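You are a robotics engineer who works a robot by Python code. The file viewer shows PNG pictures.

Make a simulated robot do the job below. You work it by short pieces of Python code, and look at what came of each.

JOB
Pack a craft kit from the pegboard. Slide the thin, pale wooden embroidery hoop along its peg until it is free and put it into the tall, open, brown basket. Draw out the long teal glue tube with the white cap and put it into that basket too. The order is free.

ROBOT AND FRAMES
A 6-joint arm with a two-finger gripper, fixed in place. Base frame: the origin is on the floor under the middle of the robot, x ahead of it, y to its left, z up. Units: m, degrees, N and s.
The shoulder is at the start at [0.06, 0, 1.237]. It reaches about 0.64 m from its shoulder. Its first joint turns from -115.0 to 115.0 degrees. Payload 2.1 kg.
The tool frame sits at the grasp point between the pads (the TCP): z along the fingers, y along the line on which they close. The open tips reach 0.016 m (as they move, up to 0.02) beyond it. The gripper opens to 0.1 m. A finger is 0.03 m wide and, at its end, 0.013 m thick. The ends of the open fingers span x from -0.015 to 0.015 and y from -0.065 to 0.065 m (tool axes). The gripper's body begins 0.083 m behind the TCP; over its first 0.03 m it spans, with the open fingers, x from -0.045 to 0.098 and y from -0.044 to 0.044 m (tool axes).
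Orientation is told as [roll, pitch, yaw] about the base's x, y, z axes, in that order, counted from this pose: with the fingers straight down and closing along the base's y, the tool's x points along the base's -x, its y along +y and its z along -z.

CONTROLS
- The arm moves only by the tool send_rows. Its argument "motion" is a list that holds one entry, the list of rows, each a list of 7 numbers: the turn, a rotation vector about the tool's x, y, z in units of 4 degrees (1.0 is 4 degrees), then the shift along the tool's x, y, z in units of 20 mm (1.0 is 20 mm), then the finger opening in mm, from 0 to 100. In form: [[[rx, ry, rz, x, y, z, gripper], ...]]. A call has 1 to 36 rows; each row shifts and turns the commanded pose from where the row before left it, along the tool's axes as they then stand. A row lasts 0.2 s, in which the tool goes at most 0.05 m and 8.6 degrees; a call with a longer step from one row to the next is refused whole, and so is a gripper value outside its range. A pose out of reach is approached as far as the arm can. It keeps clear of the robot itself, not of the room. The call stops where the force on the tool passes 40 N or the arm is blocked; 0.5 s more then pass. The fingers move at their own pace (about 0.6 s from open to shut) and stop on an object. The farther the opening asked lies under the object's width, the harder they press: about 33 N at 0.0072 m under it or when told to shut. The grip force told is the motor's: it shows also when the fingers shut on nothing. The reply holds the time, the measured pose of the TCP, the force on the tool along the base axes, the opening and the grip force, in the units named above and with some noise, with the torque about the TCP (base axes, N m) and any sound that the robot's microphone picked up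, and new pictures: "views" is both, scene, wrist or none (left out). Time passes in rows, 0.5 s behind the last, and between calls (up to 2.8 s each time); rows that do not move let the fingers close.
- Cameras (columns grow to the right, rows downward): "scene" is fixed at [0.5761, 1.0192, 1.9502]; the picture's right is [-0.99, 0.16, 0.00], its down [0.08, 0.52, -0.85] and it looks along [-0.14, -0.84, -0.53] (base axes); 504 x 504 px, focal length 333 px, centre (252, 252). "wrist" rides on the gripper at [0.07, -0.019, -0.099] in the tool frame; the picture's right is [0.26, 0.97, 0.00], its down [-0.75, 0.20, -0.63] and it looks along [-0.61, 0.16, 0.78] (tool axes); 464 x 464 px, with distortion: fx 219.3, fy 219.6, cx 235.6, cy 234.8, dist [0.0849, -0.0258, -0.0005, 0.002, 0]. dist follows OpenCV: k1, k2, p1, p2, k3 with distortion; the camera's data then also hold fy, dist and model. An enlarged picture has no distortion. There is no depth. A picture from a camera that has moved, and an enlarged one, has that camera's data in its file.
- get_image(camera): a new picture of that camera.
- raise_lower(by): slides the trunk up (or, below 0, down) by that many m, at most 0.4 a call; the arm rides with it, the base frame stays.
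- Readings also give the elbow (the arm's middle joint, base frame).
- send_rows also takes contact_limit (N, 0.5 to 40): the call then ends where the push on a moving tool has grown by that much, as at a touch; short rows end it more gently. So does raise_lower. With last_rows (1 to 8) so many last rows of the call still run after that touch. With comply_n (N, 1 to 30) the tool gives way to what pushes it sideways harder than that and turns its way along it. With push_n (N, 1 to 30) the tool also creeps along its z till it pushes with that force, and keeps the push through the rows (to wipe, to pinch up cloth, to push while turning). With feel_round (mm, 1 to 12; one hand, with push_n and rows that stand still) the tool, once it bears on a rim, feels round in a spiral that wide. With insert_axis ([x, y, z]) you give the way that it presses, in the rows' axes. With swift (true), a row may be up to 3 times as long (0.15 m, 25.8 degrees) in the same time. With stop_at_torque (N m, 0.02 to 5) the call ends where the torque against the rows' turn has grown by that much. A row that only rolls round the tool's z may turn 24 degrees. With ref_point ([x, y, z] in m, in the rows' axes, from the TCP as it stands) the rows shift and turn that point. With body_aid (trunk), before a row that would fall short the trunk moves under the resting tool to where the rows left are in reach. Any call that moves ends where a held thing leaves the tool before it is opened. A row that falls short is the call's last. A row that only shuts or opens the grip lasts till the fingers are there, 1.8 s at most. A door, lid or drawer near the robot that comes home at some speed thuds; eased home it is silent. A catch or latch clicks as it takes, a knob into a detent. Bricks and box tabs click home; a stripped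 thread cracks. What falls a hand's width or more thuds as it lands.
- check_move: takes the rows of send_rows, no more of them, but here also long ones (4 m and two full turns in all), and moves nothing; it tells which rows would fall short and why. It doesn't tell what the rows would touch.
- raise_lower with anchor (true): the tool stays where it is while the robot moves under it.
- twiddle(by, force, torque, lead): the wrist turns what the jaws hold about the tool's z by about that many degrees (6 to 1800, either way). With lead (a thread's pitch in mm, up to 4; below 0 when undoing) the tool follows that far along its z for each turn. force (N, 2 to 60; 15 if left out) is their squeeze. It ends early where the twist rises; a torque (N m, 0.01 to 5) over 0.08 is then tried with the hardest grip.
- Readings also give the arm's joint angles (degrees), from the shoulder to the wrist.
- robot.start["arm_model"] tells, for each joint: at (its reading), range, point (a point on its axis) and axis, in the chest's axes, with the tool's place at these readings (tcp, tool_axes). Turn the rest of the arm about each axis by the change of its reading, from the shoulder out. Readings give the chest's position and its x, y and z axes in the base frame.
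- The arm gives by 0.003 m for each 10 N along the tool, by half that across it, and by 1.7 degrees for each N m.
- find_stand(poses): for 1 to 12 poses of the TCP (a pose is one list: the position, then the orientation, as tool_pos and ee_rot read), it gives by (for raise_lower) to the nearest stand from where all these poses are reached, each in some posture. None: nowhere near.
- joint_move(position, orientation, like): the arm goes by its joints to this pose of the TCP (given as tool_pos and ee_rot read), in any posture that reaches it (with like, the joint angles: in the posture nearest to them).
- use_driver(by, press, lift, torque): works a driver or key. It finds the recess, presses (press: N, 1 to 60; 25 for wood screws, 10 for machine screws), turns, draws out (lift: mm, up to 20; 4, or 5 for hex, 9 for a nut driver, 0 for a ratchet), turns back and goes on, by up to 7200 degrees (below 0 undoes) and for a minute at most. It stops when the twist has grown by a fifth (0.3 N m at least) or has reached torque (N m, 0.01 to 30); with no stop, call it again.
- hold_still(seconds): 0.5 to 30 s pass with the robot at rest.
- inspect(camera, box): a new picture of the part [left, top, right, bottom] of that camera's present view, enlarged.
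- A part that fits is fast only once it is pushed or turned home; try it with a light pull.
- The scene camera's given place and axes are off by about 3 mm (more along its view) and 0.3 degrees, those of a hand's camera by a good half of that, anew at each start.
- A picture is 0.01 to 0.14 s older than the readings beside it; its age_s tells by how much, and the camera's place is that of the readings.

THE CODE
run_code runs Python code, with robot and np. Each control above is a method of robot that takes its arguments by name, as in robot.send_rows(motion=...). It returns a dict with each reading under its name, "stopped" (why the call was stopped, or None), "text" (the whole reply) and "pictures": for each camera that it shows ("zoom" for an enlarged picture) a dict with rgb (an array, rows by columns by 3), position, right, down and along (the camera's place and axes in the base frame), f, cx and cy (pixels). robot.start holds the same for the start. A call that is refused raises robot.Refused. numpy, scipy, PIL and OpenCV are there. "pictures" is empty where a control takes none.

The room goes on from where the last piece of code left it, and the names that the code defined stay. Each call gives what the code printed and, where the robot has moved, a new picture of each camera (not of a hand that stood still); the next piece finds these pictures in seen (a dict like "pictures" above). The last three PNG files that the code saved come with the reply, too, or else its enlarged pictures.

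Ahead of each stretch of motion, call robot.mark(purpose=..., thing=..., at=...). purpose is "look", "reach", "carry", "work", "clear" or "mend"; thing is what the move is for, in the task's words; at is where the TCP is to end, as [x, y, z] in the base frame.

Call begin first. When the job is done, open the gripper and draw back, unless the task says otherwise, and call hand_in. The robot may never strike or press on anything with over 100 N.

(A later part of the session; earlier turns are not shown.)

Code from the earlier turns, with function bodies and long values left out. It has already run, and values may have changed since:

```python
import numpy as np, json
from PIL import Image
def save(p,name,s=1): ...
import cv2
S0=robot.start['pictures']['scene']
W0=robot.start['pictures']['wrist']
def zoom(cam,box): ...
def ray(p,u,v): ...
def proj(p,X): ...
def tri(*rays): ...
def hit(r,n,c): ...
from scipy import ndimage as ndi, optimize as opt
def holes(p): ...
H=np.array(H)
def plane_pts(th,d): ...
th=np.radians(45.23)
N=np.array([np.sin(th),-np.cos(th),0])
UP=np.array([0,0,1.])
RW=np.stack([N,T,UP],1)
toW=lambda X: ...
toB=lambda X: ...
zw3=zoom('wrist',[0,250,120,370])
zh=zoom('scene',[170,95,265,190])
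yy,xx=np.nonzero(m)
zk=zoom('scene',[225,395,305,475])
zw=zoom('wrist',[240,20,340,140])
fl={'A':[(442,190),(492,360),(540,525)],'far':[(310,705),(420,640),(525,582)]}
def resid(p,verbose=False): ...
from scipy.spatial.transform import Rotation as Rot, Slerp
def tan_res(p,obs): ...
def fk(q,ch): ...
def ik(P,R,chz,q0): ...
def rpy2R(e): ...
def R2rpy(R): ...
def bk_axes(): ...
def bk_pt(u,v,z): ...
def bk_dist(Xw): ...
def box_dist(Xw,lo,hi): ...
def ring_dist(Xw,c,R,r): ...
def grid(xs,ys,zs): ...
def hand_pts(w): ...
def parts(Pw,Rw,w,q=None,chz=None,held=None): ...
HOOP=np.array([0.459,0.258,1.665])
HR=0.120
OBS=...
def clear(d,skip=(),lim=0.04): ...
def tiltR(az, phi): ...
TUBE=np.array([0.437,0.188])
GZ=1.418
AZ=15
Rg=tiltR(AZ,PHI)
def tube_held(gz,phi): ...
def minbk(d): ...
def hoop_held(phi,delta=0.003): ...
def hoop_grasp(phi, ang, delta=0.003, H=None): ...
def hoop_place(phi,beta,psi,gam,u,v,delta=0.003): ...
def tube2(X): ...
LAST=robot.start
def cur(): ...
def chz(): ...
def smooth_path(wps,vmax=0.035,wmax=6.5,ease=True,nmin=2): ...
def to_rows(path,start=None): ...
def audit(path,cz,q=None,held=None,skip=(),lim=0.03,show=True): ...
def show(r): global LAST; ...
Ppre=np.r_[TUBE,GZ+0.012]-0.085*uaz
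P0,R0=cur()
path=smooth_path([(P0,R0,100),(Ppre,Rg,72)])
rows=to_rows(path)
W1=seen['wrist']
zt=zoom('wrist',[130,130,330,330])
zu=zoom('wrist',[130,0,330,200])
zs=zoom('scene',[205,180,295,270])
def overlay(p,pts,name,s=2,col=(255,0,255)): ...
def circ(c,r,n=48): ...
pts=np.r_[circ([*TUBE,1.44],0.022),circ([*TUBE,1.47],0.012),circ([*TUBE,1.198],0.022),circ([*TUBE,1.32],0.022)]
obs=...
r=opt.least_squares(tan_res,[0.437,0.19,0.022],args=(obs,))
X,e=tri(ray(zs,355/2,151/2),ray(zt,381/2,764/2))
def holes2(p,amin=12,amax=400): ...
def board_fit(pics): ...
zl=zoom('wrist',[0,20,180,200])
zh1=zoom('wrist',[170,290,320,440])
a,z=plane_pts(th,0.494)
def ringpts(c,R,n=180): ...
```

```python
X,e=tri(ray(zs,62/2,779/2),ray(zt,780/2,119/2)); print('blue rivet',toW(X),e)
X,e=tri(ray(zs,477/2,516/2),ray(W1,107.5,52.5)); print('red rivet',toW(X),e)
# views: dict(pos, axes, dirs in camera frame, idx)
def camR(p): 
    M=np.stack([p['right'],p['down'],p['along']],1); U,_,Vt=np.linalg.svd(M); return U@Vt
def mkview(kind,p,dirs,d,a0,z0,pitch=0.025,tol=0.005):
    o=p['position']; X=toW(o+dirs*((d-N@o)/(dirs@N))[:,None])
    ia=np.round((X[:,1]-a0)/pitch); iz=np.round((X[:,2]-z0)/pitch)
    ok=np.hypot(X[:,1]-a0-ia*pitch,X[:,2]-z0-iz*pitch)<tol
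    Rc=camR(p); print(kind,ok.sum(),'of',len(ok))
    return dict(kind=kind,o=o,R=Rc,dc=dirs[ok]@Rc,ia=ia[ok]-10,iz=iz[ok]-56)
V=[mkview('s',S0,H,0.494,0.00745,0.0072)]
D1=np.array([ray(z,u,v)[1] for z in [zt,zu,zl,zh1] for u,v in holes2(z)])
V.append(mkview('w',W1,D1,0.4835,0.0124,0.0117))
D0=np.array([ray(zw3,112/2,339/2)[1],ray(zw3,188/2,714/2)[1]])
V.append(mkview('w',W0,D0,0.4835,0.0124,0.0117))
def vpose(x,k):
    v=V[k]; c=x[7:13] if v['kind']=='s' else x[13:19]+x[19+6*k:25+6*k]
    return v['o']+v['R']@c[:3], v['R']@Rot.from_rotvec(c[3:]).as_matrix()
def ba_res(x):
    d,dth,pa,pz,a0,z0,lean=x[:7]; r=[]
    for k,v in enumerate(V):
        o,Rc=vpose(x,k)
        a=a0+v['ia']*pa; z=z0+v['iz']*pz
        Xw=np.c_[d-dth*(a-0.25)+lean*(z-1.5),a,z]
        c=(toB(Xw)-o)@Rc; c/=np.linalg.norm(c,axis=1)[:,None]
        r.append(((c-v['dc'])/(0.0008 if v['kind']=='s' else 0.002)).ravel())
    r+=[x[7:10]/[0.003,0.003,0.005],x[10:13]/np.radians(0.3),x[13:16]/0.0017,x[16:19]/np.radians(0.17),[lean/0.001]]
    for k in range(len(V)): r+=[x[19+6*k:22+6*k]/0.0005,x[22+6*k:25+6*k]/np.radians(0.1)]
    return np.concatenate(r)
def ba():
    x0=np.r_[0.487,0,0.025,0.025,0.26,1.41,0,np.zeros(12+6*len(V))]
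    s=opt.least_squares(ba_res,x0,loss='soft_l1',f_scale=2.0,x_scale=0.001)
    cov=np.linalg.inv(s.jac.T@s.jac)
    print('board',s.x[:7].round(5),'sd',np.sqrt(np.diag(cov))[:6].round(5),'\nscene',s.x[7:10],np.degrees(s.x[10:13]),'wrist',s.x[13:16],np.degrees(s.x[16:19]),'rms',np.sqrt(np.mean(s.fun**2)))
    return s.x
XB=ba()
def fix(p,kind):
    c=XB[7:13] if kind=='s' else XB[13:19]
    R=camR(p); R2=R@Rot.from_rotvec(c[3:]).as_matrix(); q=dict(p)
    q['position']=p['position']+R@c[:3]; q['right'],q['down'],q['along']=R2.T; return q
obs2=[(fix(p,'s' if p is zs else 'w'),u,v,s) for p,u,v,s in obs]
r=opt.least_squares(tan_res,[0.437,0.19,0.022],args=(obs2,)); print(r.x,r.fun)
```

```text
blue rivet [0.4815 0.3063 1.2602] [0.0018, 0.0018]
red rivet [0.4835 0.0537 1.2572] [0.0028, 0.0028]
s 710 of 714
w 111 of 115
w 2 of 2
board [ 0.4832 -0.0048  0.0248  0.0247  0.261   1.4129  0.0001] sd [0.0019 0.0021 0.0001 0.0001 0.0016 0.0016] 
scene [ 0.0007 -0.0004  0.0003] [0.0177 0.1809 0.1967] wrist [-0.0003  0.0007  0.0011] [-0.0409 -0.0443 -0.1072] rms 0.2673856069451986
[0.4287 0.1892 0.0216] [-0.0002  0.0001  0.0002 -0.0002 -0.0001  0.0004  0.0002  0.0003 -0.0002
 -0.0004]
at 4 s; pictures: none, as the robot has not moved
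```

```python
TUBE=np.array([0.429,0.1892]); DB=0.483
OBS['board']=lambda X:DB-X[:,0]
Pg=np.r_[TUBE,GZ]
P0,R0=cur()
path=smooth_path([(P0,R0,72),(Pg,Rg,64)],vmax=0.02)
audit(path,chz(),skip=('tube',))
rows=to_rows(path)+[[0,0,0,0,0,0,36]]
show(robot.send_rows(motion=[rows]))
```

```text
[[19, -6, 96, -8, 52, 13], [20, -2, 93, -8, 52, 13], [20, 2, 89, -7, 52, 12], [21, 7, 84, -7, 52, 11], [21, 11, 79, -7, 53, 11], [21, 13, 76, -7, 53, 11]]
n 6 ik err 0.0 max dq [0.6 4.7 0.  5.  0.4 0.6 0.7] {'board/fing': 0.019}
stopped: None | W pos [0.4303 0.1877 1.4187] | F [-1.0, -0.7, 0.5] M [0.03, -0.02, -0.05] | grip 0.0437 32.4 | q [21.2, 12.9, 0.0, 76.5, -7.0, 53.1, 11.1] | chest 1.3533
["joints allow a turn about the tool's z of: [160.0, -180.0]"]
at 7 s; pictures: scene, wrist
```

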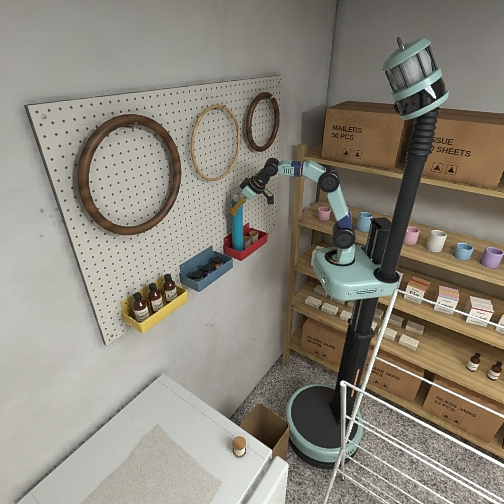

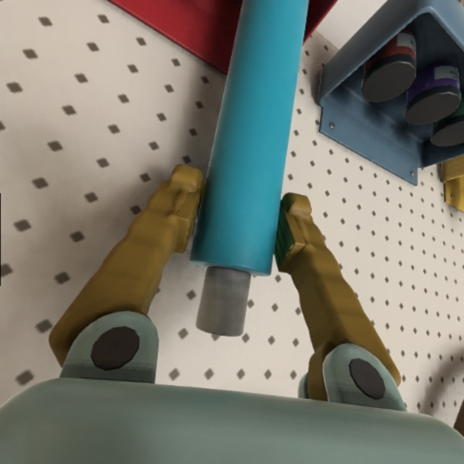

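```python
W2=seen['wrist']
za_=zoom('wrist',[0,20,180,200]); zb_=zoom('wrist',[290,100,464,274]); zc_=zoom('wrist',[130,240,330,440]); zd_=zoom('wrist',[0,180,150,330])
D2=np.array([ray(z,u,v)[1] for z in [za_,zb_,zc_,zd_] for u,v in holes2(z,amax=700)])
def mkview2(p,dirs):
    pf=fix(p,'w'); Rc=camR(p); dc=dirs@Rc; dd=dc@camR(pf).T; o=pf['position']
    d,dth,pa,pz,a0,z0,lean=XB[:7]
    X=toW(o+dd*((d-N@o)/(dd@N))[:,None]); ia=np.round((X[:,1]-a0)/pa); iz=np.round((X[:,2]-z0)/pz)
    er=np.hypot(X[:,1]-a0-ia*pa,X[:,2]-z0-iz*pz); ok=er<0.005; print(ok.sum(),'of',len(ok),'median err',np.median(er))
    return dict(kind='w',o=p['position'],R=Rc,dc=dc[ok],ia=ia[ok],iz=iz[ok])
V.append(mkview2(W2,D2)); XB=ba()
zs2=fix(zoom('scene',[205,170,305,270]),'s')
Pn,Rn=cur()
pts=np.r_[circ([*TUBE,1.44],0.022),circ([*TUBE,1.47],0.012),circ([*TUBE,1.198],0.022),circ([*TUBE,1.32],0.022),Pn+hand_pts(0.044)['fing'][:,:3]@Rn.T,Pn+hand_pts(0.044)['cam'][:,:3]@Rn.T,Pn+hand_pts(0.044)['body'][:,:3]@Rn.T]
overlay(zs2,pts,'zs2.png')
zsf=fix(zs,'s')
a_=toW(hit(ray(zsf,203/2,733/2),N,XB[0])); print('bin back top',a_,'bottom',toW(hit(ray(zsf,208/2,828/2),N,XB[0])))
print('front',toW(hit(ray(zsf,415/2,805/2),UP,a_[2])),toW(hit(ray(zsf,700/2,595/2),UP,a_[2])))
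zhf=fix(zh,'s'); Dh=np.array([ray(zhf,u+.5,v+.5)[1] for u,v in zip(xx,yy)]); Cf=zhf['position']
for dh in [0.46,0.455,0.45,0.445,0.44]:
    X=toW(Cf+Dh*((dh-N@Cf)/(Dh@N))[:,None])
    r=opt.least_squares(lambda p:np.hypot(X[:,1]-p[0],X[:,2]-p[1])-p[2],[0.25,1.6,0.1])
    w=[toW(hit(ray(fix(zh1,'w'),u/2,v/2),N,dh)) for u,v in [(400,592),(530,577),(635,587),(740,630)]]
    print(dh,r.x,[round(np.hypot(x[1]-r.x[0],x[2]-r.x[1])-r.x[2],4) for x in w])
```

```text
90 of 91 median err 0.0022481276482613465
board [ 0.4839 -0.0046  0.0248  0.0248  0.2607  1.4126  0.0001] sd [0.0017 0.002  0.0001 0.0001 0.0015 0.0015] 
scene [ 0.0007 -0.0002 -0.0008] [0.0184 0.1748 0.1911] wrist [-0.0002  0.0004  0.0011] [-0.032  -0.0973 -0.1223] rms 0.4300760342997189
bin back top [0.4839 0.2208 1.2402] bottom [0.4839 0.2209 1.1983]
front [0.3885 0.2161 1.2402] [0.391  0.0232 1.2402]
0.46 [0.2487 1.6641 0.121 ] [np.float64(-0.0091), np.float64(-0.0066), np.float64(-0.0034), np.float64(-0.0)]
0.455 [0.2544 1.6659 0.1202] [np.float64(-0.0035), np.float64(-0.0028), np.float64(-0.0015), np.float64(-0.0004)]
0.45 [0.2602 1.6678 0.1194] [np.float64(0.0026), np.float64(0.0016), np.float64(0.0012), np.float64(0.0001)]
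0.445 [0.2659 1.6696 0.1186] [np.float64(0.0092), np.float64(0.0068), np.float64(0.0048), np.float64(0.0017)]
0.44 [0.2716 1.6715 0.1179] [np.float64(0.0162), np.float64(0.0125), np.float64(0.0092), np.float64(0.0043)]
at 7 s; pictures: zs2.png
```

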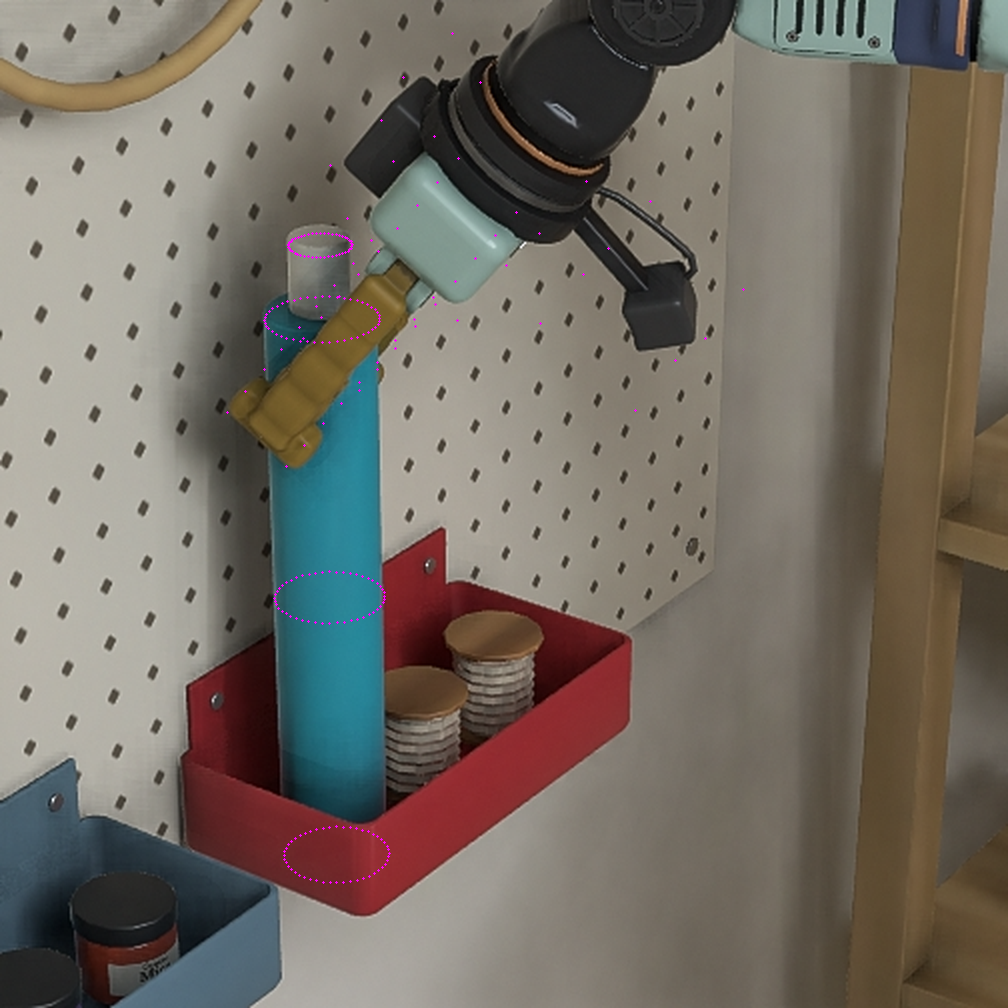

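```python
HOOP=np.array([0.452,0.258,1.667]); HR=0.1197; DB=0.4838
Pn,Rn=cur()
TZ0=1.201
zs_=np.linspace(TZ0+0.0,1.44,14)
TH=np.r_[np.c_[(np.c_[np.full(14,TUBE[0]),np.full(14,TUBE[1]),zs_]-Pn)@Rn,np.full(14,0.0216)],[np.r_[(np.r_[TUBE,1.461]-Pn)@Rn,0.012]]]
Rz=lambda a:Rot.from_euler('z',a,degrees=True).as_matrix()
AZP=93
Rpl=Rz(AZP-AZ)@Rn
Ppl=bk_pt(-0.034,0.078,0.008+Pn[2]-TZ0)
print(Ppl)
for cz in (0.46,0.5,0.54,0.58):
    q,e=ik(toB(Ppl),RW@Rpl,cz,[-25,70,0,90,90,20,-120]); print(cz,q.round(0),round(e,4),clear(parts(Ppl,Rpl,0.054,q,cz,TH)))
Ptop=np.r_[Ppl[:2],chz()-0.10]
lift=[(Pn+[-0.001,0,0.010],Rn,36),(Pn+[-0.002,0,0.028],Rn,36),(Pn+[-0.003,0,0.048],Rn,36),(Pn+[-0.006,0,0.061],Rn,36)]
wps=[lift[-1],(Pn+[-0.06,0.003,0.068],Rn,36),(np.array([0.28,0.29,1.45]),Rz(30)@Rn,36),(np.array([0.175,0.42,1.34]),Rz(65)@Rn,36),(Ptop,Rpl,36)]
carry=smooth_path(wps,vmax=0.036,wmax=6.0)
q=audit(lift+carry,chz(),held=TH,skip=('tube',))
print([np.round(p[0],3).tolist() for p in carry])
down=smooth_path([(np.r_[Ppl[:2],0.54-0.10],Rpl,36),(Ppl,Rpl,36)])
audit(down,0.54,q=q,held=TH,skip=('tube',))
```

```text
[0.1419 0.4656 0.2257]
0.46 [ -25.   53.    0.  102.  126.   17. -146.] 0.0 {'basket/fing': 0.014, 'basket/body': 0.017, 'basket/wrist': 0.016, 'basket/held': 0.023, 'basket/fore': 0.018}
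0.5 [ -25.   62.    0.   97.  136.   20. -157.] 0.0 {'basket/fing': 0.014, 'basket/body': 0.017, 'basket/wrist': 0.016, 'basket/held': 0.023, 'basket/fore': 0.021}
0.54 [ -25.   71.    0.   91.  141.   23. -162.] 0.0 {'basket/fing': 0.014, 'basket/body': 0.017, 'basket/wrist': 0.016, 'basket/held': 0.023, 'basket/fore': 0.023}
0.58 [ -25.   81.    0.   82.  143.   24. -164.] 0.0 {'basket/fing': 0.014, 'basket/body': 0.017, 'basket/wrist': 0.016, 'basket/held': 0.023, 'basket/fore': 0.024}
[[21, 13, 73, -6, 56, 10], [21, 15, 66, -6, 62, 10], [21, 17, 56, -6, 69, 9], [21, 19, 50, -6, 74, 9], [19, 13, 57, -7, 72, 10], [16, 6, 66, -9, 71, 14], [12, 0, 73, -10, 70, 16], [9, -3, 78, -10, 68, 16], [5, -5, 82, -9, 65, 14], [2, -5, 86, -6, 62, 10], [-1, -5, 88, -3, 59, 5], [-4, -5, 91, 0, 55, -1], [-7, -4, 95, 3, 52, -5], [-11, -2, 97, 5, 47, -9], [-15, 1, 100, 8, 42, -13], [-18, 4, 101, 11, 37, -17], [-20, 9, 102, 15, 33, -23], [-22, 14, 102, 21, 28, -31], [-24, 20, 102, 29, 24, -42], [-25, 25, 101, 38, 21, -53], [-25, 29, 101, 44, 20, -61]]
n 21 ik err 0.0 max dq [ 3.7  7.3  0.   9.6  9.1  7.1 11.5] {'board/fing': 0.023, 'red/held': -0.043}
[[0.407, 0.188, 1.483], [0.378, 0.19, 1.486], [0.354, 0.196, 1.486], [0.335, 0.211, 1.481], [0.318, 0.233, 1.474], [0.303, 0.258, 1.464], [0.287, 0.282, 1.454], [0.269, 0.303, 1.443], [0.25, 0.326, 1.429], [0.231, 0.349, 1.411], [0.212, 0.372, 1.392], [0.195, 0.394, 1.37], [0.18, 0.414, 1.348], [0.166, 0.432, 1.323], [0.155, 0.448, 1.294], [0.146, 0.459, 1.268], [0.142, 0.466, 1.253]]
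[[-25, 31, 102, 51, 18, -68], [-25, 35, 103, 67, 15, -85], [-25, 41, 104, 92, 14, -111], [-25, 47, 103, 114, 15, -133], [-25, 54, 101, 128, 18, -148], [-25, 62, 98, 136, 20, -157], [-25, 68, 94, 140, 22, -161], [-25, 71, 91, 141, 23, -162]]
n 8 ik err 0.0 max dq [ 0.   7.4  0.   3.9 24.8  2.9 25.6] {'basket/fing': 0.016, 'basket/held': 0.023, 'basket/body': 0.017, 'basket/wrist': 0.016, 'basket/fore': 0.023}
at 7 s; pictures: none, as the robot has not moved
```

```python
zw0,zk0=zw,zk
zw,zk=fix(zw0,'w'),fix(zk0,'s')
r=opt.least_squares(resid,[0.17,0.4,0,0.08,0.13,0.4]); print(r.x,np.degrees(r.x[2]),np.round(r.fun,4))
cd,ca,yaw,hw,hl,h=r.x
e1=np.array([np.cos(yaw),np.sin(yaw)]); e2=np.array([-np.sin(yaw),np.cos(yaw)])
for s,pts in fl.items():
    for u,v in pts:
        X=toW(hit(ray(zw,u/2,v/2),UP,0.01))[:2]-[cd,ca]; print(s,X@e1,X@e2)
BKc=np.array([cd,ca]); BKy=yaw; BKw,BKl,BKh=hw,hl,h
Ppl=bk_pt(-0.034,0.077,0.008+Pn[2]-TZ0); print(Ppl)
Ptop=np.r_[Ppl[:2],chz()-0.10]
wps=[lift[-1],(Pn+[-0.06,0.003,0.068],Rn,36),(np.array([0.28,0.29,1.45]),Rz(30)@Rn,36),(np.array([0.175,0.42,1.34]),Rz(65)@Rn,36),(Ptop,Rpl,36)]
carry=smooth_path(wps,vmax=0.036,wmax=6.0)[:-2]
tail=[(Ptop+[0.003,-0.005,0.012],Rz(-1.5)@Rpl,36)]+[(np.r_[Ppl[:2],chz()-z],Rpl,36) for z in (0.113,0.136,0.157,0.177,0.197,0.219,0.243,0.268,0.289,0.30)]
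path=lift+carry+tail
audit(path,chz(),held=TH,skip=('tube','red'))
audit(path[3:],chz(),held=TH,skip=('tube',),show=False)
rows=to_rows(path); print(len(rows))
print(robot.check_move(motion=[rows])['text'])
```

```text
[ 0.1747  0.3861 -0.0488  0.0923  0.1219  0.4047] -2.7966347967244554 [ 0.0002 -0.0007 -0.0015  0.0009  0.0003  0.0009  0.0015  0.0007  0.0008
  0.0007 -0.0006 -0.0002  0.0008  0.0018  0.0003 -0.001   0.0003 -0.0004
 -0.0025  0.0001 -0.0017 -0.0006]
A -0.08921557102572475 -0.08506832000776711
A -0.08949262257752498 0.002061703456450961
A -0.08949848900143041 0.09475166718871697
far 0.07344195344253654 0.12205308526493933
far -0.002702038097167299 0.11976247276186008
far -0.07194715565229397 0.11976950768788187
[0.1445 0.4647 0.2257]
[[21, 13, 73, -6, 56, 10], [21, 15, 66, -6, 62, 10], [21, 17, 56, -6, 69, 9], [21, 19, 50, -6, 74, 9], [19, 13, 57, -7, 72, 10], [16, 6, 66, -9, 71, 14], [12, 0, 73, -10, 70, 16], [9, -3, 78, -10, 68, 16], [5, -5, 82, -9, 65, 14], [2, -5, 85, -6, 62, 10], [-1, -5, 88, -3, 59, 5], [-4, -5, 91, 0, 56, -1], [-7, -4, 95, 3, 52, -5], [-11, -2, 97, 5, 47, -8], [-15, 0, 100, 7, 42, -12], [-18, 4, 101, 10, 37, -17], [-20, 9, 102, 15, 33, -23], [-22, 14, 102, 21, 28, -31], [-23, 20, 102, 29, 24, -42], [-24, 26, 101, 40, 21, -56], [-24, 31, 102, 50, 19, -68], [-24, 34, 103, 64, 16, -82], [-24, 38, 104, 79, 15, -97], [-24, 41, 104, 93, 14, -113], [-24, 45, 104, 107, 15, -127], [-24, 50, 103, 119, 16, -139], [-24, 55, 101, 128, 18, -148], [-24, 60, 98, 134, 20, -155], [-24, 65, 95, 138, 21, -159], [-24, 68, 94, 139, 22, -160]]
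n 30 ik err 0.0 max dq [ 3.8  7.3  0.   9.6 14.9  7.1 15.4] {'board/fing': 0.023}
n 27 ik err 0.0 max dq [ 3.8  7.3  0.   8.9 14.9  4.9 15.4] {'board/fing': 0.028, 'red/held': 0.0}
30
every row is in reach
at 7 s; pictures: scene, wrist
```

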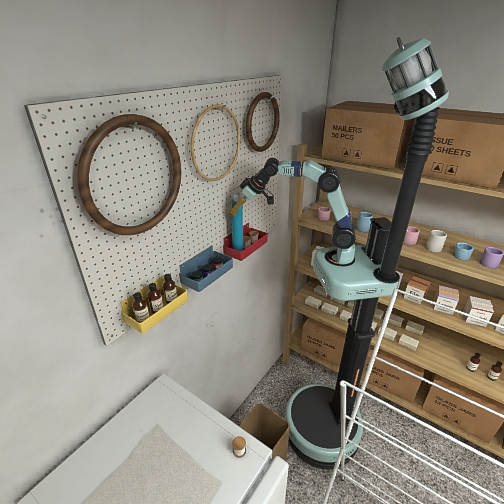

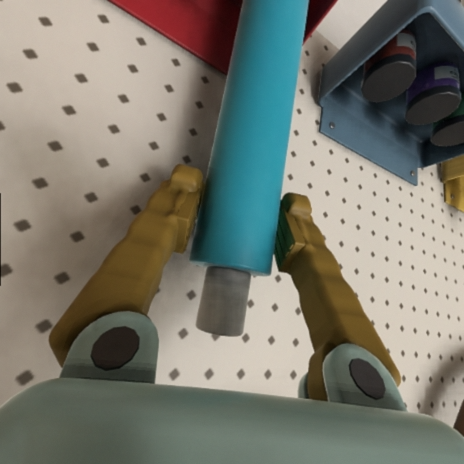

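```python
robot.mark(purpose='carry',thing='long teal glue tube with the white cap',at=[float(x) for x in toB(Ppl)])
show(robot.send_rows(motion=[rows]))
print(np.degrees(Rot.from_matrix(cur()[1].T@Rpl).as_rotvec()))
```

```text
stopped: None | W pos [0.1429 0.4654 1.0532] | F [-0.8, 0.3, -1.7] M [-0.02, 0.01, -0.03] | grip 0.0437 32.5 | q [-24.9, 67.5, 0.0, 93.9, 139.8, 22.1, -160.7] | chest 1.3533
["joints allow a turn about the tool's z of: [330.0, -10.0]"]
[-0.0617 -0.0003 -0.0787]
at 13 s; pictures: scene, wrist
```

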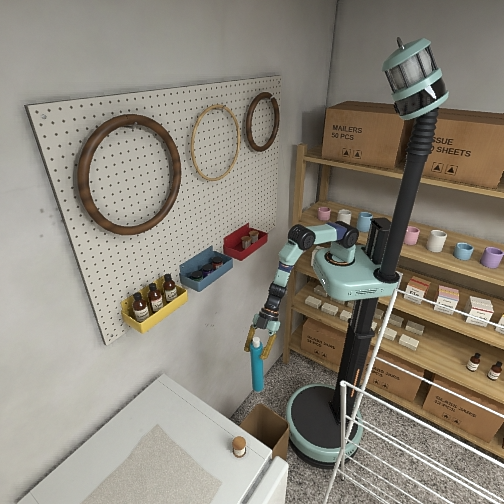

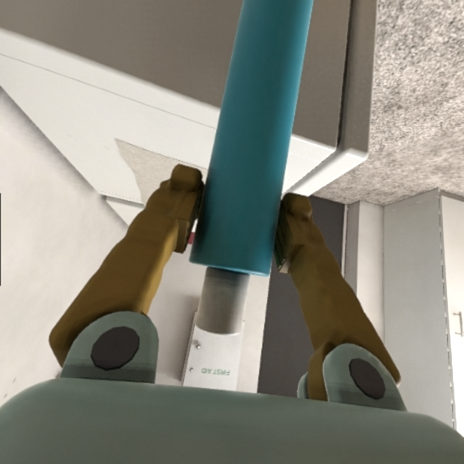

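```python
Pc,Rc_=cur()
ax=Pc+TH[:,:3]@Rc_.T
zs3=fix(zoom('scene',[205,310,335,470]),'s')
def bk_outline(z):
    s=np.linspace(-1,1,30)
    return np.array([bk_pt(u*BKw,v*BKl,z) for u,v in [(a,b) for a in s for b in (-1,1)]+[(b,a) for a in s for b in (-1,1)]])
pts=np.r_[circ(ax[0],0.0216),circ(ax[13],0.0216),bk_outline(BKh),circ(np.r_[ax[0,:2],BKh],0.0216)]
overlay(zs3,pts,'zs3.png'); print(ax[0],ax[13])
zs4=zoom('scene',[205,170,305,270]); save(zs4,'zs4.png')
```

```text
[0.1411 0.4644 0.8355] [0.1411 0.4644 1.0745]
at 13 s; pictures: zs3.png, zs4.png
```

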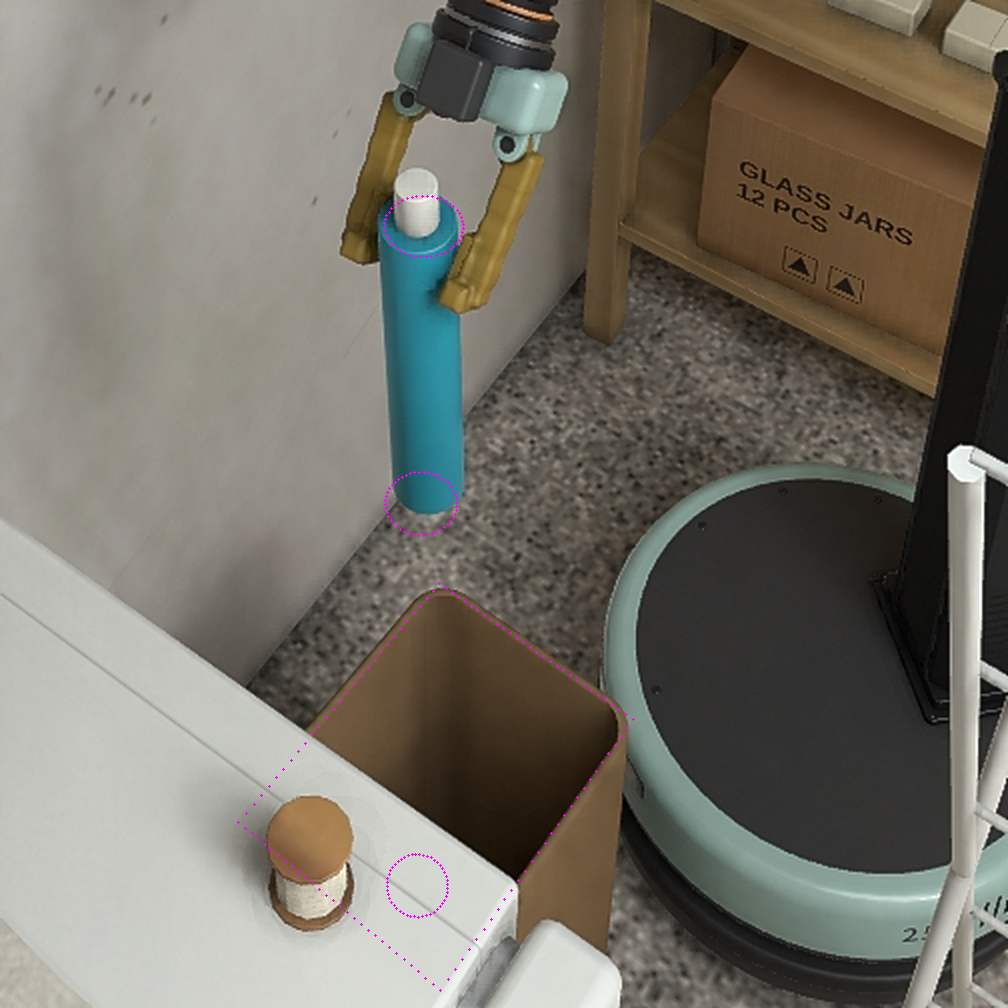

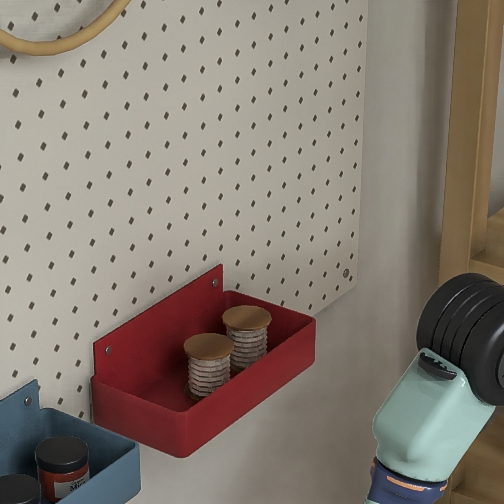

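```python
W3=seen['wrist']
def teal_edges(p,rows_):
    rgb=np.asarray(p['rgb']).astype(float); t=(rgb[...,1]+rgb[...,2])/2-rgb[...,0]; t=t/(rgb.sum(2)/3+10)
    L=[];R=[]
    for v in rows_:
        idx=np.nonzero(t[v]>0.12)[0]
        if len(idx)<10: continue
        seg=max(np.split(idx,np.nonzero(np.diff(idx)>1)[0]+1),key=len)
        L.append((seg[0],v+.5)); R.append((seg[-1]+1,v+.5))
    return L,R
def axis_fit(ob,r0=0.0216,x0=None,zref=1.0):
    def f(x):
        A=np.array([x[0],x[1],zref]); u=np.array([x[2],x[3],1.]); u/=np.linalg.norm(u); r=[]
        for o,d in ob:
            o=toW(o); d=toW(d); n=np.cross(d,u); r.append(abs(n@(A-o))/np.linalg.norm(n)-r0)
        return np.array(r)
    s=opt.least_squares(f,x0,loss='soft_l1',f_scale=0.0005); return s.x,np.std(s.fun)
for nm,p,x0,zr_ in (('before',W2,[0.429,0.189,0,0],1.418),('now',W3,[0.141,0.464,0,0],1.053)):
    pf=fix(p,'w'); L,R=teal_edges(pf,list(range(3,165,6))+[255]); ob=[ray(pf,*a) for a in L+R]
    x,sd=axis_fit(ob,x0=x0,zref=zr_); print(nm,x[:2],np.degrees(x[2:]),sd)
L,R=teal_edges(zs3,range(160,235,4)); obs_=[ray(zs3,*a) for a in L+R]
x,sd=axis_fit(ob+obs_,x0=[0.141,0.464,0,0],zref=1.053); print('both',x[:2],np.degrees(x[2:]),sd); TAX=x
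zs5=fix(zoom('scene',[235,330,285,400]),'s')
u=np.array([x[2],x[3],1]);u/=np.linalg.norm(u); A=np.array([x[0],x[1],1.053])
overlay(zs5,np.r_[circ(A-0.2177*u,0.0216),circ(A+0.0213*u,0.0216),circ(A+0.054*u,0.012)],'zs5.png')
```

```text
before [0.3637 0.0588] [-27.8548  93.8048] 0.0007992602072206808
now [0.1417 0.466 ] [-0.3311  3.9337] 0.00025726707450428814
both [0.1418 0.4665] [-0.2008  3.5833] 0.000352569313047679
at 13 s; pictures: zs5.png
```

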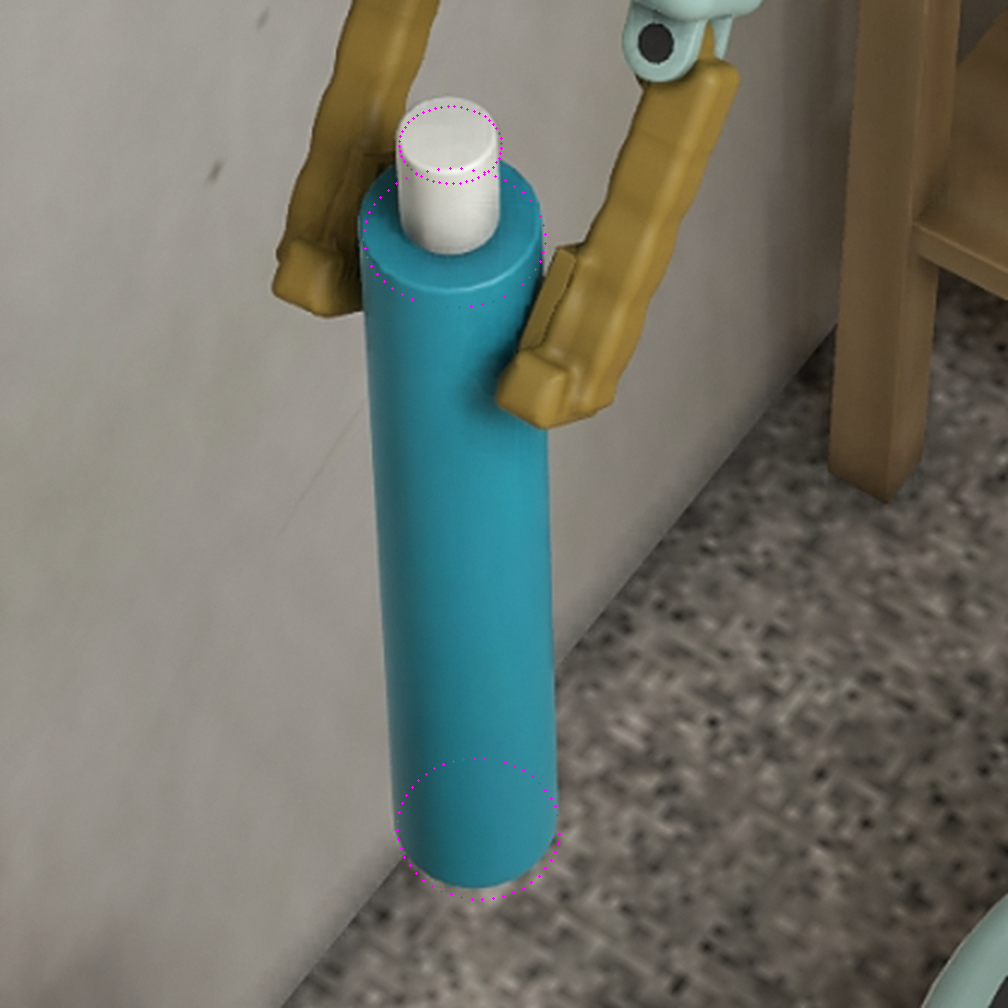

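```python
show(robot.raise_lower(by=-0.395))
def tube_axis_now(show_=True):
    p=robot.get_image(camera='wrist')['pictures']['wrist']; pf=fix(p,'w'); P,R=cur()
    L,R_=teal_edges(pf,list(range(3,165,6))+[255]); ob=[ray(pf,*a) for a in L+R_]
    x,sd=axis_fit(ob,x0=[P[0],P[1],0,0],zref=P[2]); print('tube axis',x[:2],np.degrees(x[2:]),sd); return x
x=tube_axis_now(); Pc,Rc_=cur()
u=np.array([x[2],x[3],1]);u/=np.linalg.norm(u); A=np.array([x[0],x[1],Pc[2]])
zs5=fix(zoom('scene',[215,360,315,480]),'s')
overlay(zs5,np.r_[circ(A-0.2177*u,0.0216),circ(A+0.0213*u,0.0216),bk_outline(BKh)],'zs5.png')
```

```text
stopped: None | W pos [0.1433 0.4647 0.6592] | F [0.5, 0.5, -2.2] M [0.02, 0.01, 0.0] | grip 0.0437 32.2 | q [-24.8, 67.8, 0.0, 93.8, 139.9, 22.2, -160.8] | chest 0.9592
tube axis [0.1421 0.4648] [-0.0244  3.6084] 0.00017923883031965718
at 19 s; pictures: scene, wrist, zs5.png
```

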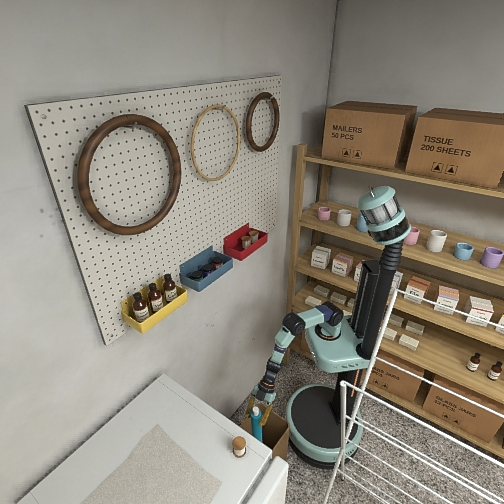

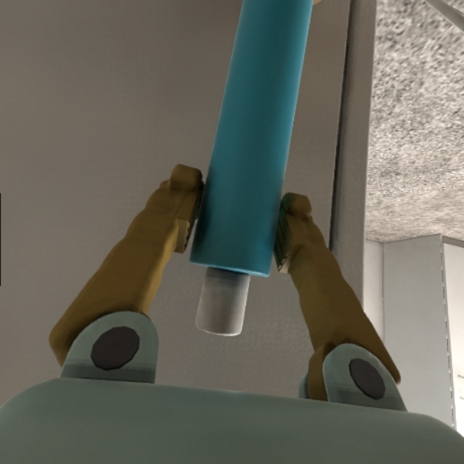

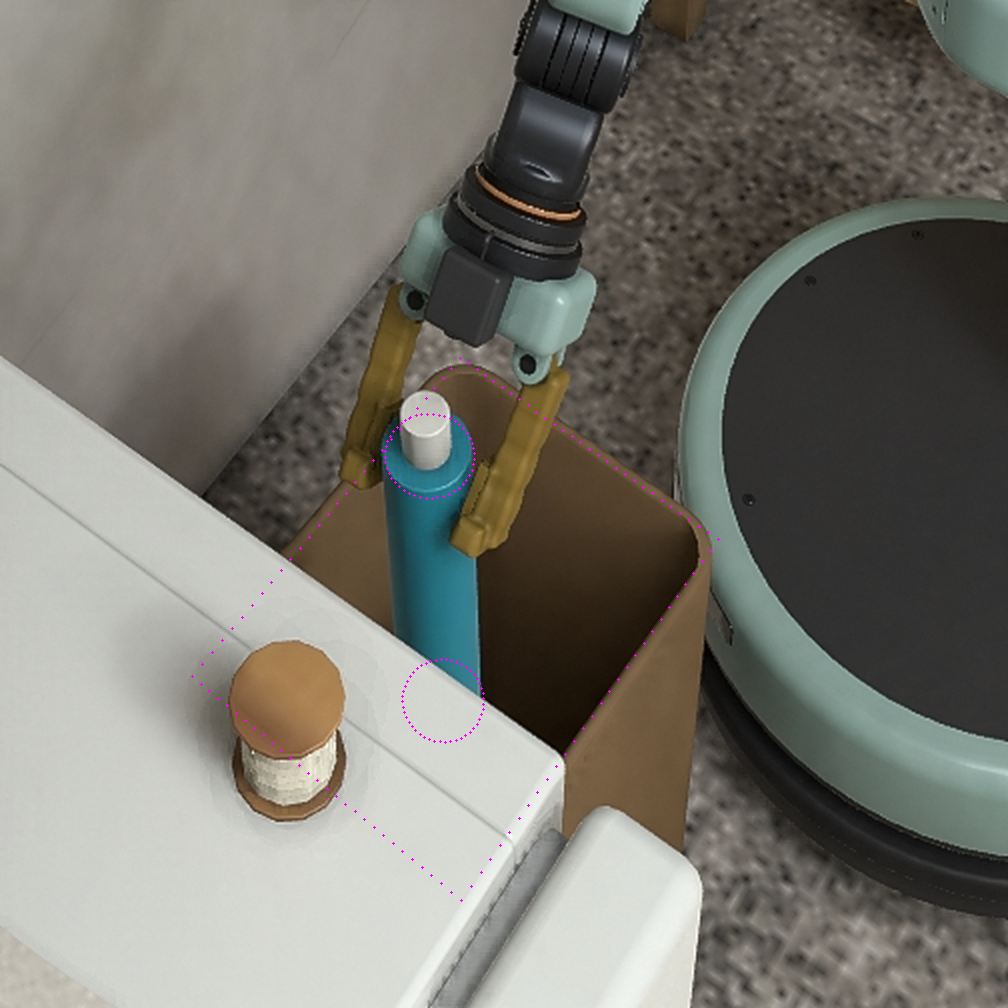

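```python
zq=fix(zoom('wrist',[270,0,350,80]),'w')
def bk_round(z,off=0.0,rc=0.02):
    out=[]
    for su,sv,a0 in ((1,1,0),(-1,1,90),(-1,-1,180),(1,-1,270)):
        for a in np.radians(np.linspace(a0,a0+90,12)): out.append(bk_pt(su*(BKw-rc)+(rc+off)*np.cos(a),sv*(BKl-rc)+(rc+off)*np.sin(a),z))
    out=np.array(out); out=np.r_[out,out[:1]]
    return np.concatenate([np.linspace(a,b,max(2,int(np.linalg.norm(a-b)/0.004))) for a,b in zip(out[:-1],out[1:])])
overlay(zq,np.r_[bk_round(BKh),bk_round(BKh,0.008)],'zq.png')
hh=np.linspace(-0.2177+0.0,0.0213,14)
TH=np.r_[np.c_[(A+np.outer(hh,u)-Pc)@Rc_,np.full(14,0.0216)],[np.r_[(A+0.042*u-Pc)@Rc_,0.012]]]
Rfix=Rot.from_rotvec(np.cross(u,[0,0,1])).as_matrix()@Rc_
print('tube axis after',Rfix@Rc_.T@u)
q=np.array(LAST['joint angles'])
audit([(Pc-[0,0,0.39],Rc_,44)],chz()-0.39,held=TH,skip=('tube',))
for v in (0.077,0.081):
    audit([(bk_pt(-0.034,v,0.226),Rfix,54)],chz()-0.39,held=TH,skip=('tube',))
```

```text
tube axis after [-0.  0.  1.]
[[-25, 68, 94, 140, 22, -161]]
n 1 ik err 0.0 max dq 0 {'basket/fing': 0.017, 'basket/body': 0.016, 'basket/wrist': 0.026, 'basket/held': 0.022}
[[-24, 80, 87, 147, 30, -169]]
n 1 ik err 0.0 max dq 0 {'basket/fing': 0.014, 'basket/body': 0.018, 'basket/wrist': 0.005, 'basket/held': 0.023, 'basket/fore': 0.013}
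[[-24, 80, 85, 146, 29, -168]]
n 1 ik err 0.0 max dq 0 {'basket/fing': 0.012, 'basket/body': 0.018, 'basket/wrist': 0.009, 'basket/held': 0.019, 'basket/fore': 0.017}
at 19 s; pictures: zq.png
```

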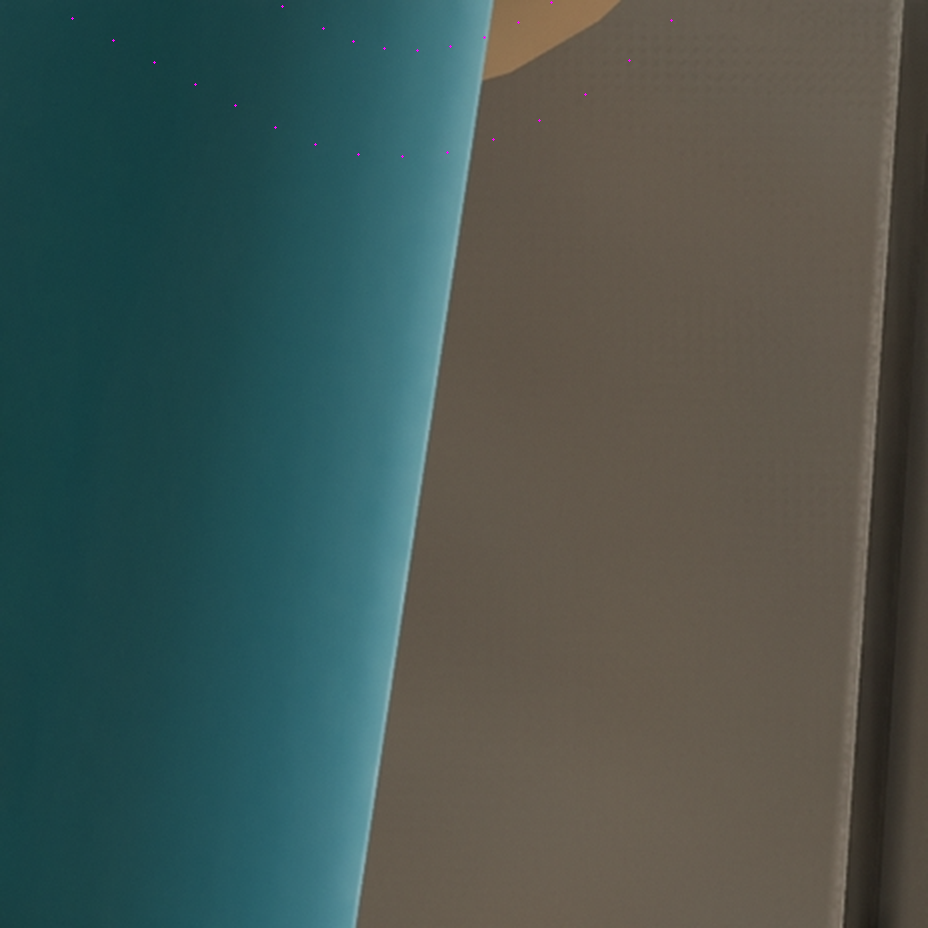

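```python
show(robot.raise_lower(by=-0.40))
```

```text
stopped: None | W pos [0.1422 0.4641 0.2591] | F [-1.2, 0.7, -2.3] M [-0.02, -0.01, 0.0] | grip 0.0437 32.3 | q [-24.9, 68.0, 0.0, 93.6, 140.0, 22.2, -160.8] | chest 0.5595
at 25 s; pictures: scene, wrist
```

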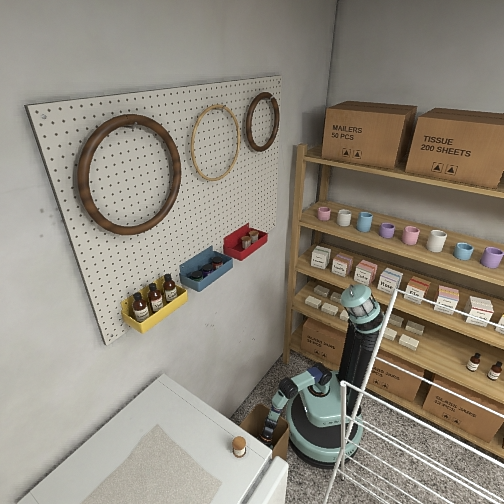

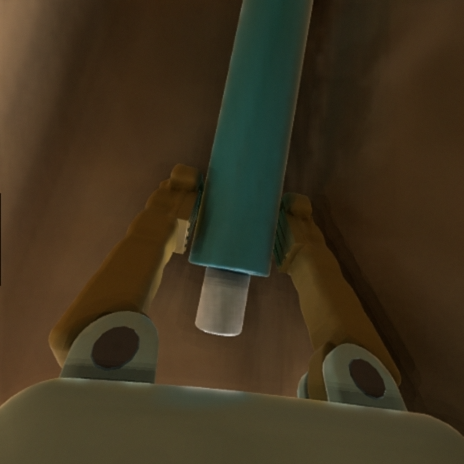

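```python
Pc,Rc_=cur()
Rt=Rz(2)@Rot.from_rotvec(0.9*np.cross(u,[0,0,1])).as_matrix()@Rc_
Pt=bk_pt(-0.034,0.080,0.241)
path=smooth_path([(Pc,Rc_,36),(Pt,Rt,36)],vmax=0.007,wmax=2,ease=False)+[(Pt-[0,0,0.004*k],Rt,36) for k in range(1,8)]
audit(path,chz(),held=TH,skip=('tube',))
show(robot.send_rows(motion=[to_rows(path)],contact_limit=3.0))
```

```text
[[-24, 70, 93, 141, 24, -163], [-24, 72, 92, 141, 26, -164], [-23, 74, 90, 140, 28, -165], [-23, 75, 89, 141, 28, -165], [-23, 76, 89, 141, 28, -165], [-23, 77, 88, 141, 28, -165], [-23, 78, 87, 141, 28, -166], [-23, 79, 86, 141, 28, -166], [-23, 80, 85, 141, 28, -166], [-23, 81, 84, 141, 28, -166]]
n 10 ik err 0.0 max dq [0.6 2.1 0.  1.4 0.2 1.8 1.2] {'basket/fing': 0.013, 'basket/body': 0.016, 'basket/wrist': 0.01, 'basket/held': 0.02, 'basket/fore': 0.013}
stopped: stopped in row 10: the force on the tool changed by as much as was asked; the commanded pose now lies on the row's line, as far along as the tool got | W pos [0.1446 0.4683 0.2218] | F [-0.5, 0.6, -1.7] M [0.0, 0.02, 0.01] | grip 0.0437 32.1 | q [-23.1, 78.5, 0.0, 86.0, 141.0, 28.2, -165.5] | chest 0.5594
["joints allow a turn about the tool's z of: [340.0, 0.0]", "stopped in row 10: the force on the tool changed by as much as was asked; the commanded pose now lies on the row's line, as far along as the tool got"]
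at 27 s; pictures: scene, wrist
```

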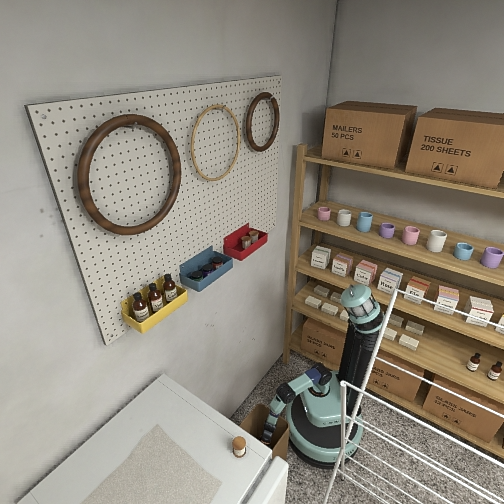

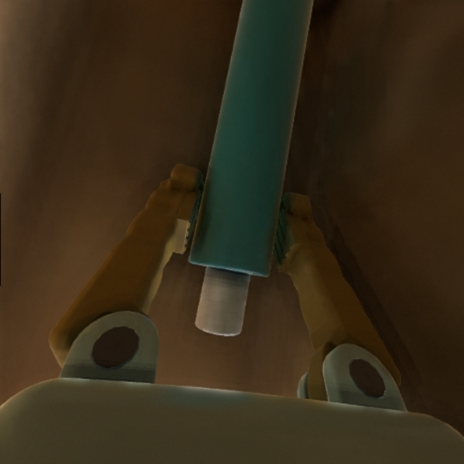

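```python
Pc,Rc_=cur(); Prel=Pc.copy()
robot.mark(purpose='clear',thing='long teal glue tube with the white cap',at=[float(x) for x in toB(Pc+[0,0,0.4])])
r=robot.send_rows(motion=[[[0,0,0,0,0,0,57]]],views='wrist'); show(r); save(r['pictures']['wrist'],'rel.png',2)
xt=tube_axis_now()
```

```text
stopped: None | W pos [0.1446 0.4684 0.2218] | F [0.5, -0.3, 0.1] M [0.02, 0.01, -0.02] | grip 0.0563 0.3 | q [-23.1, 78.6, 0.0, 85.9, 140.9, 28.1, -165.4] | chest 0.5595
['mean force: [0.02, -0.18, -0.7]', "joints allow a turn about the tool's z of: [340.0, 0.0]"]
tube axis [0.1434 0.4724] [ 1.7458 -9.4034] 0.0006383460994332676
at 28 s; pictures: scene, wrist, rel.png
```

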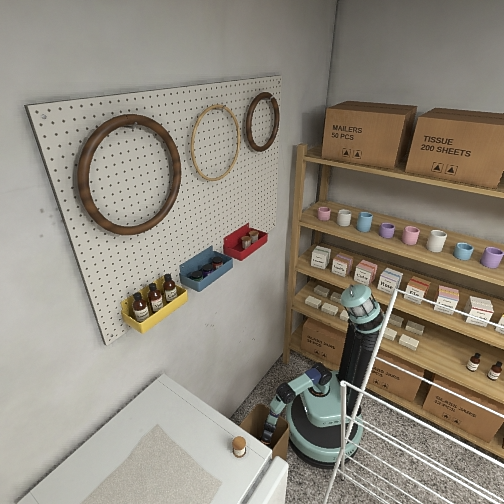

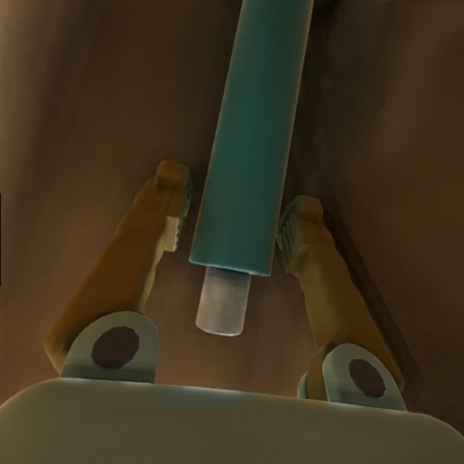

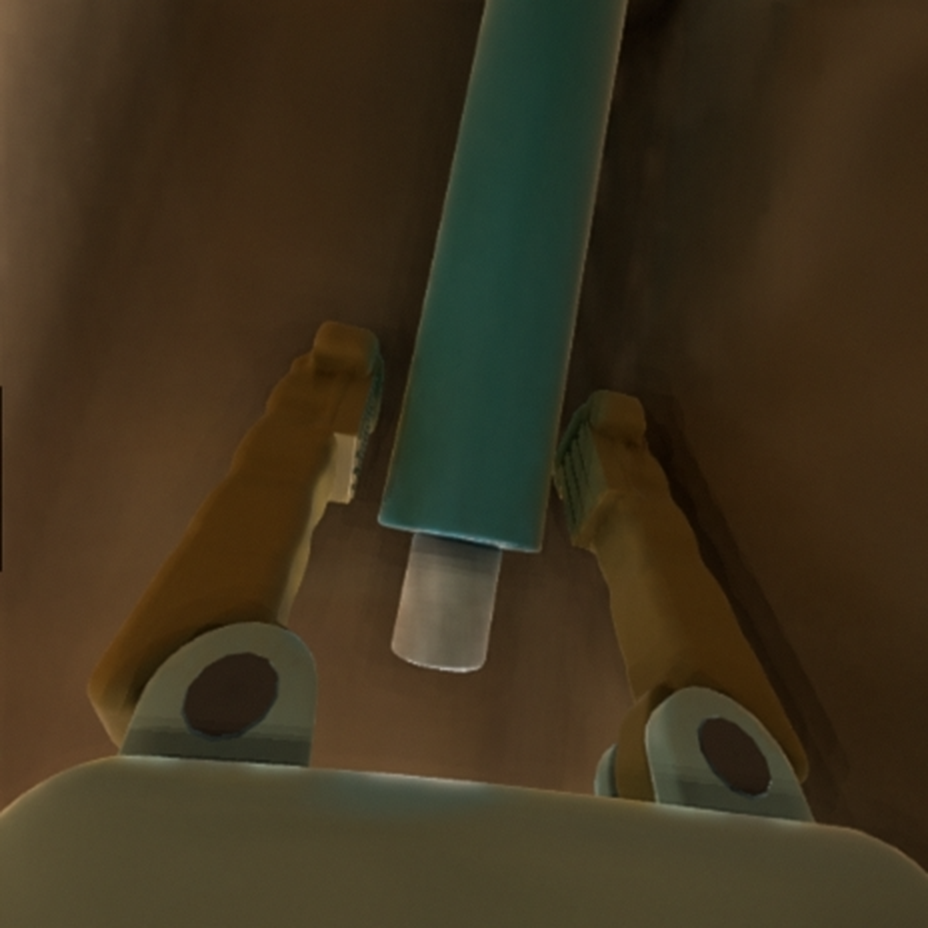

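```python
show(robot.raise_lower(by=0.40))
Wm=robot.get_image(camera='wrist')['pictures']['wrist']; save(Wm,'wm.png')
PHH=22; ANG=45
Ph,Rh=hoop_grasp(PHH,ANG,delta=0.004)
robot.mark(purpose='reach',thing='thin, pale wooden embroidery hoop',at=[float(x) for x in toB(Ph)])
show(robot.raise_lower(by=0.393))
print(Ph,Rh)
```

```text
stopped: None | W pos [0.1438 0.4673 0.6209] | F [0.1, 0.1, -0.9] M [0.0, 0.04, 0.0] | grip 0.0563 0.0 | q [-23.1, 78.1, 0.0, 86.4, 141.1, 28.1, -165.5] | chest 0.9566
stopped: None | W pos [0.1439 0.4676 1.014 ] | F [-0.3, 0.5, -0.8] M [-0.03, 0.0, 0.01] | grip 0.0563 0.0 | q [-23.2, 78.7, 0.0, 85.9, 141.1, 28.2, -165.5] | chest 1.3525
[0.4505 0.1707 1.5797] [[-0.     -0.9272  0.3746]
 [ 0.7071  0.2649  0.6556]
 [-0.7071  0.2649  0.6556]]
at 39 s; pictures: scene, wrist, wm.png
```

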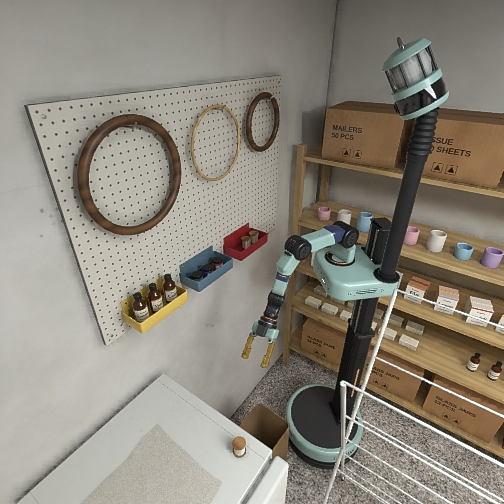

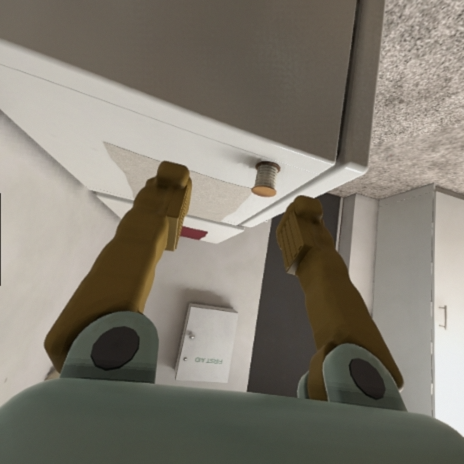

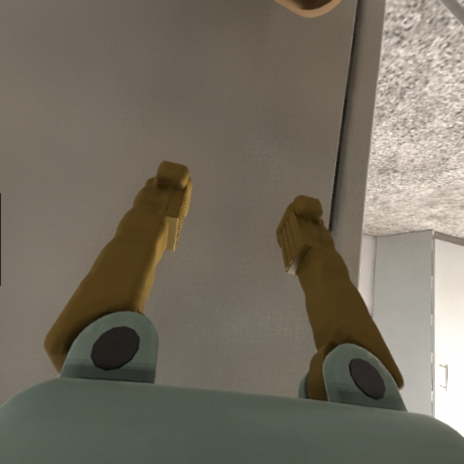

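```python
zf=zoom('wrist',[130,140,340,350]); save(zf,'zf.png',2)
zg=fix(zoom('scene',[232,312,292,372]),'s')
Pc,Rc_=cur()
pts=[Pc+Rc_@np.array([x,y,z]) for x in (0,) for y in np.arange(-0.05,0.051,0.01) for z in np.arange(-0.08,0.021,0.01)]
overlay(zg,np.array(pts),'zg.png')
print('view dir in tool',Rc_.T@toW((toB(Pc)-zg['position'])/np.linalg.norm(toB(Pc)-zg['position'])))
```

```text
view dir in tool [ 0.9272 -0.3182  0.1975]
at 39 s; pictures: zf.png, zg.png
```

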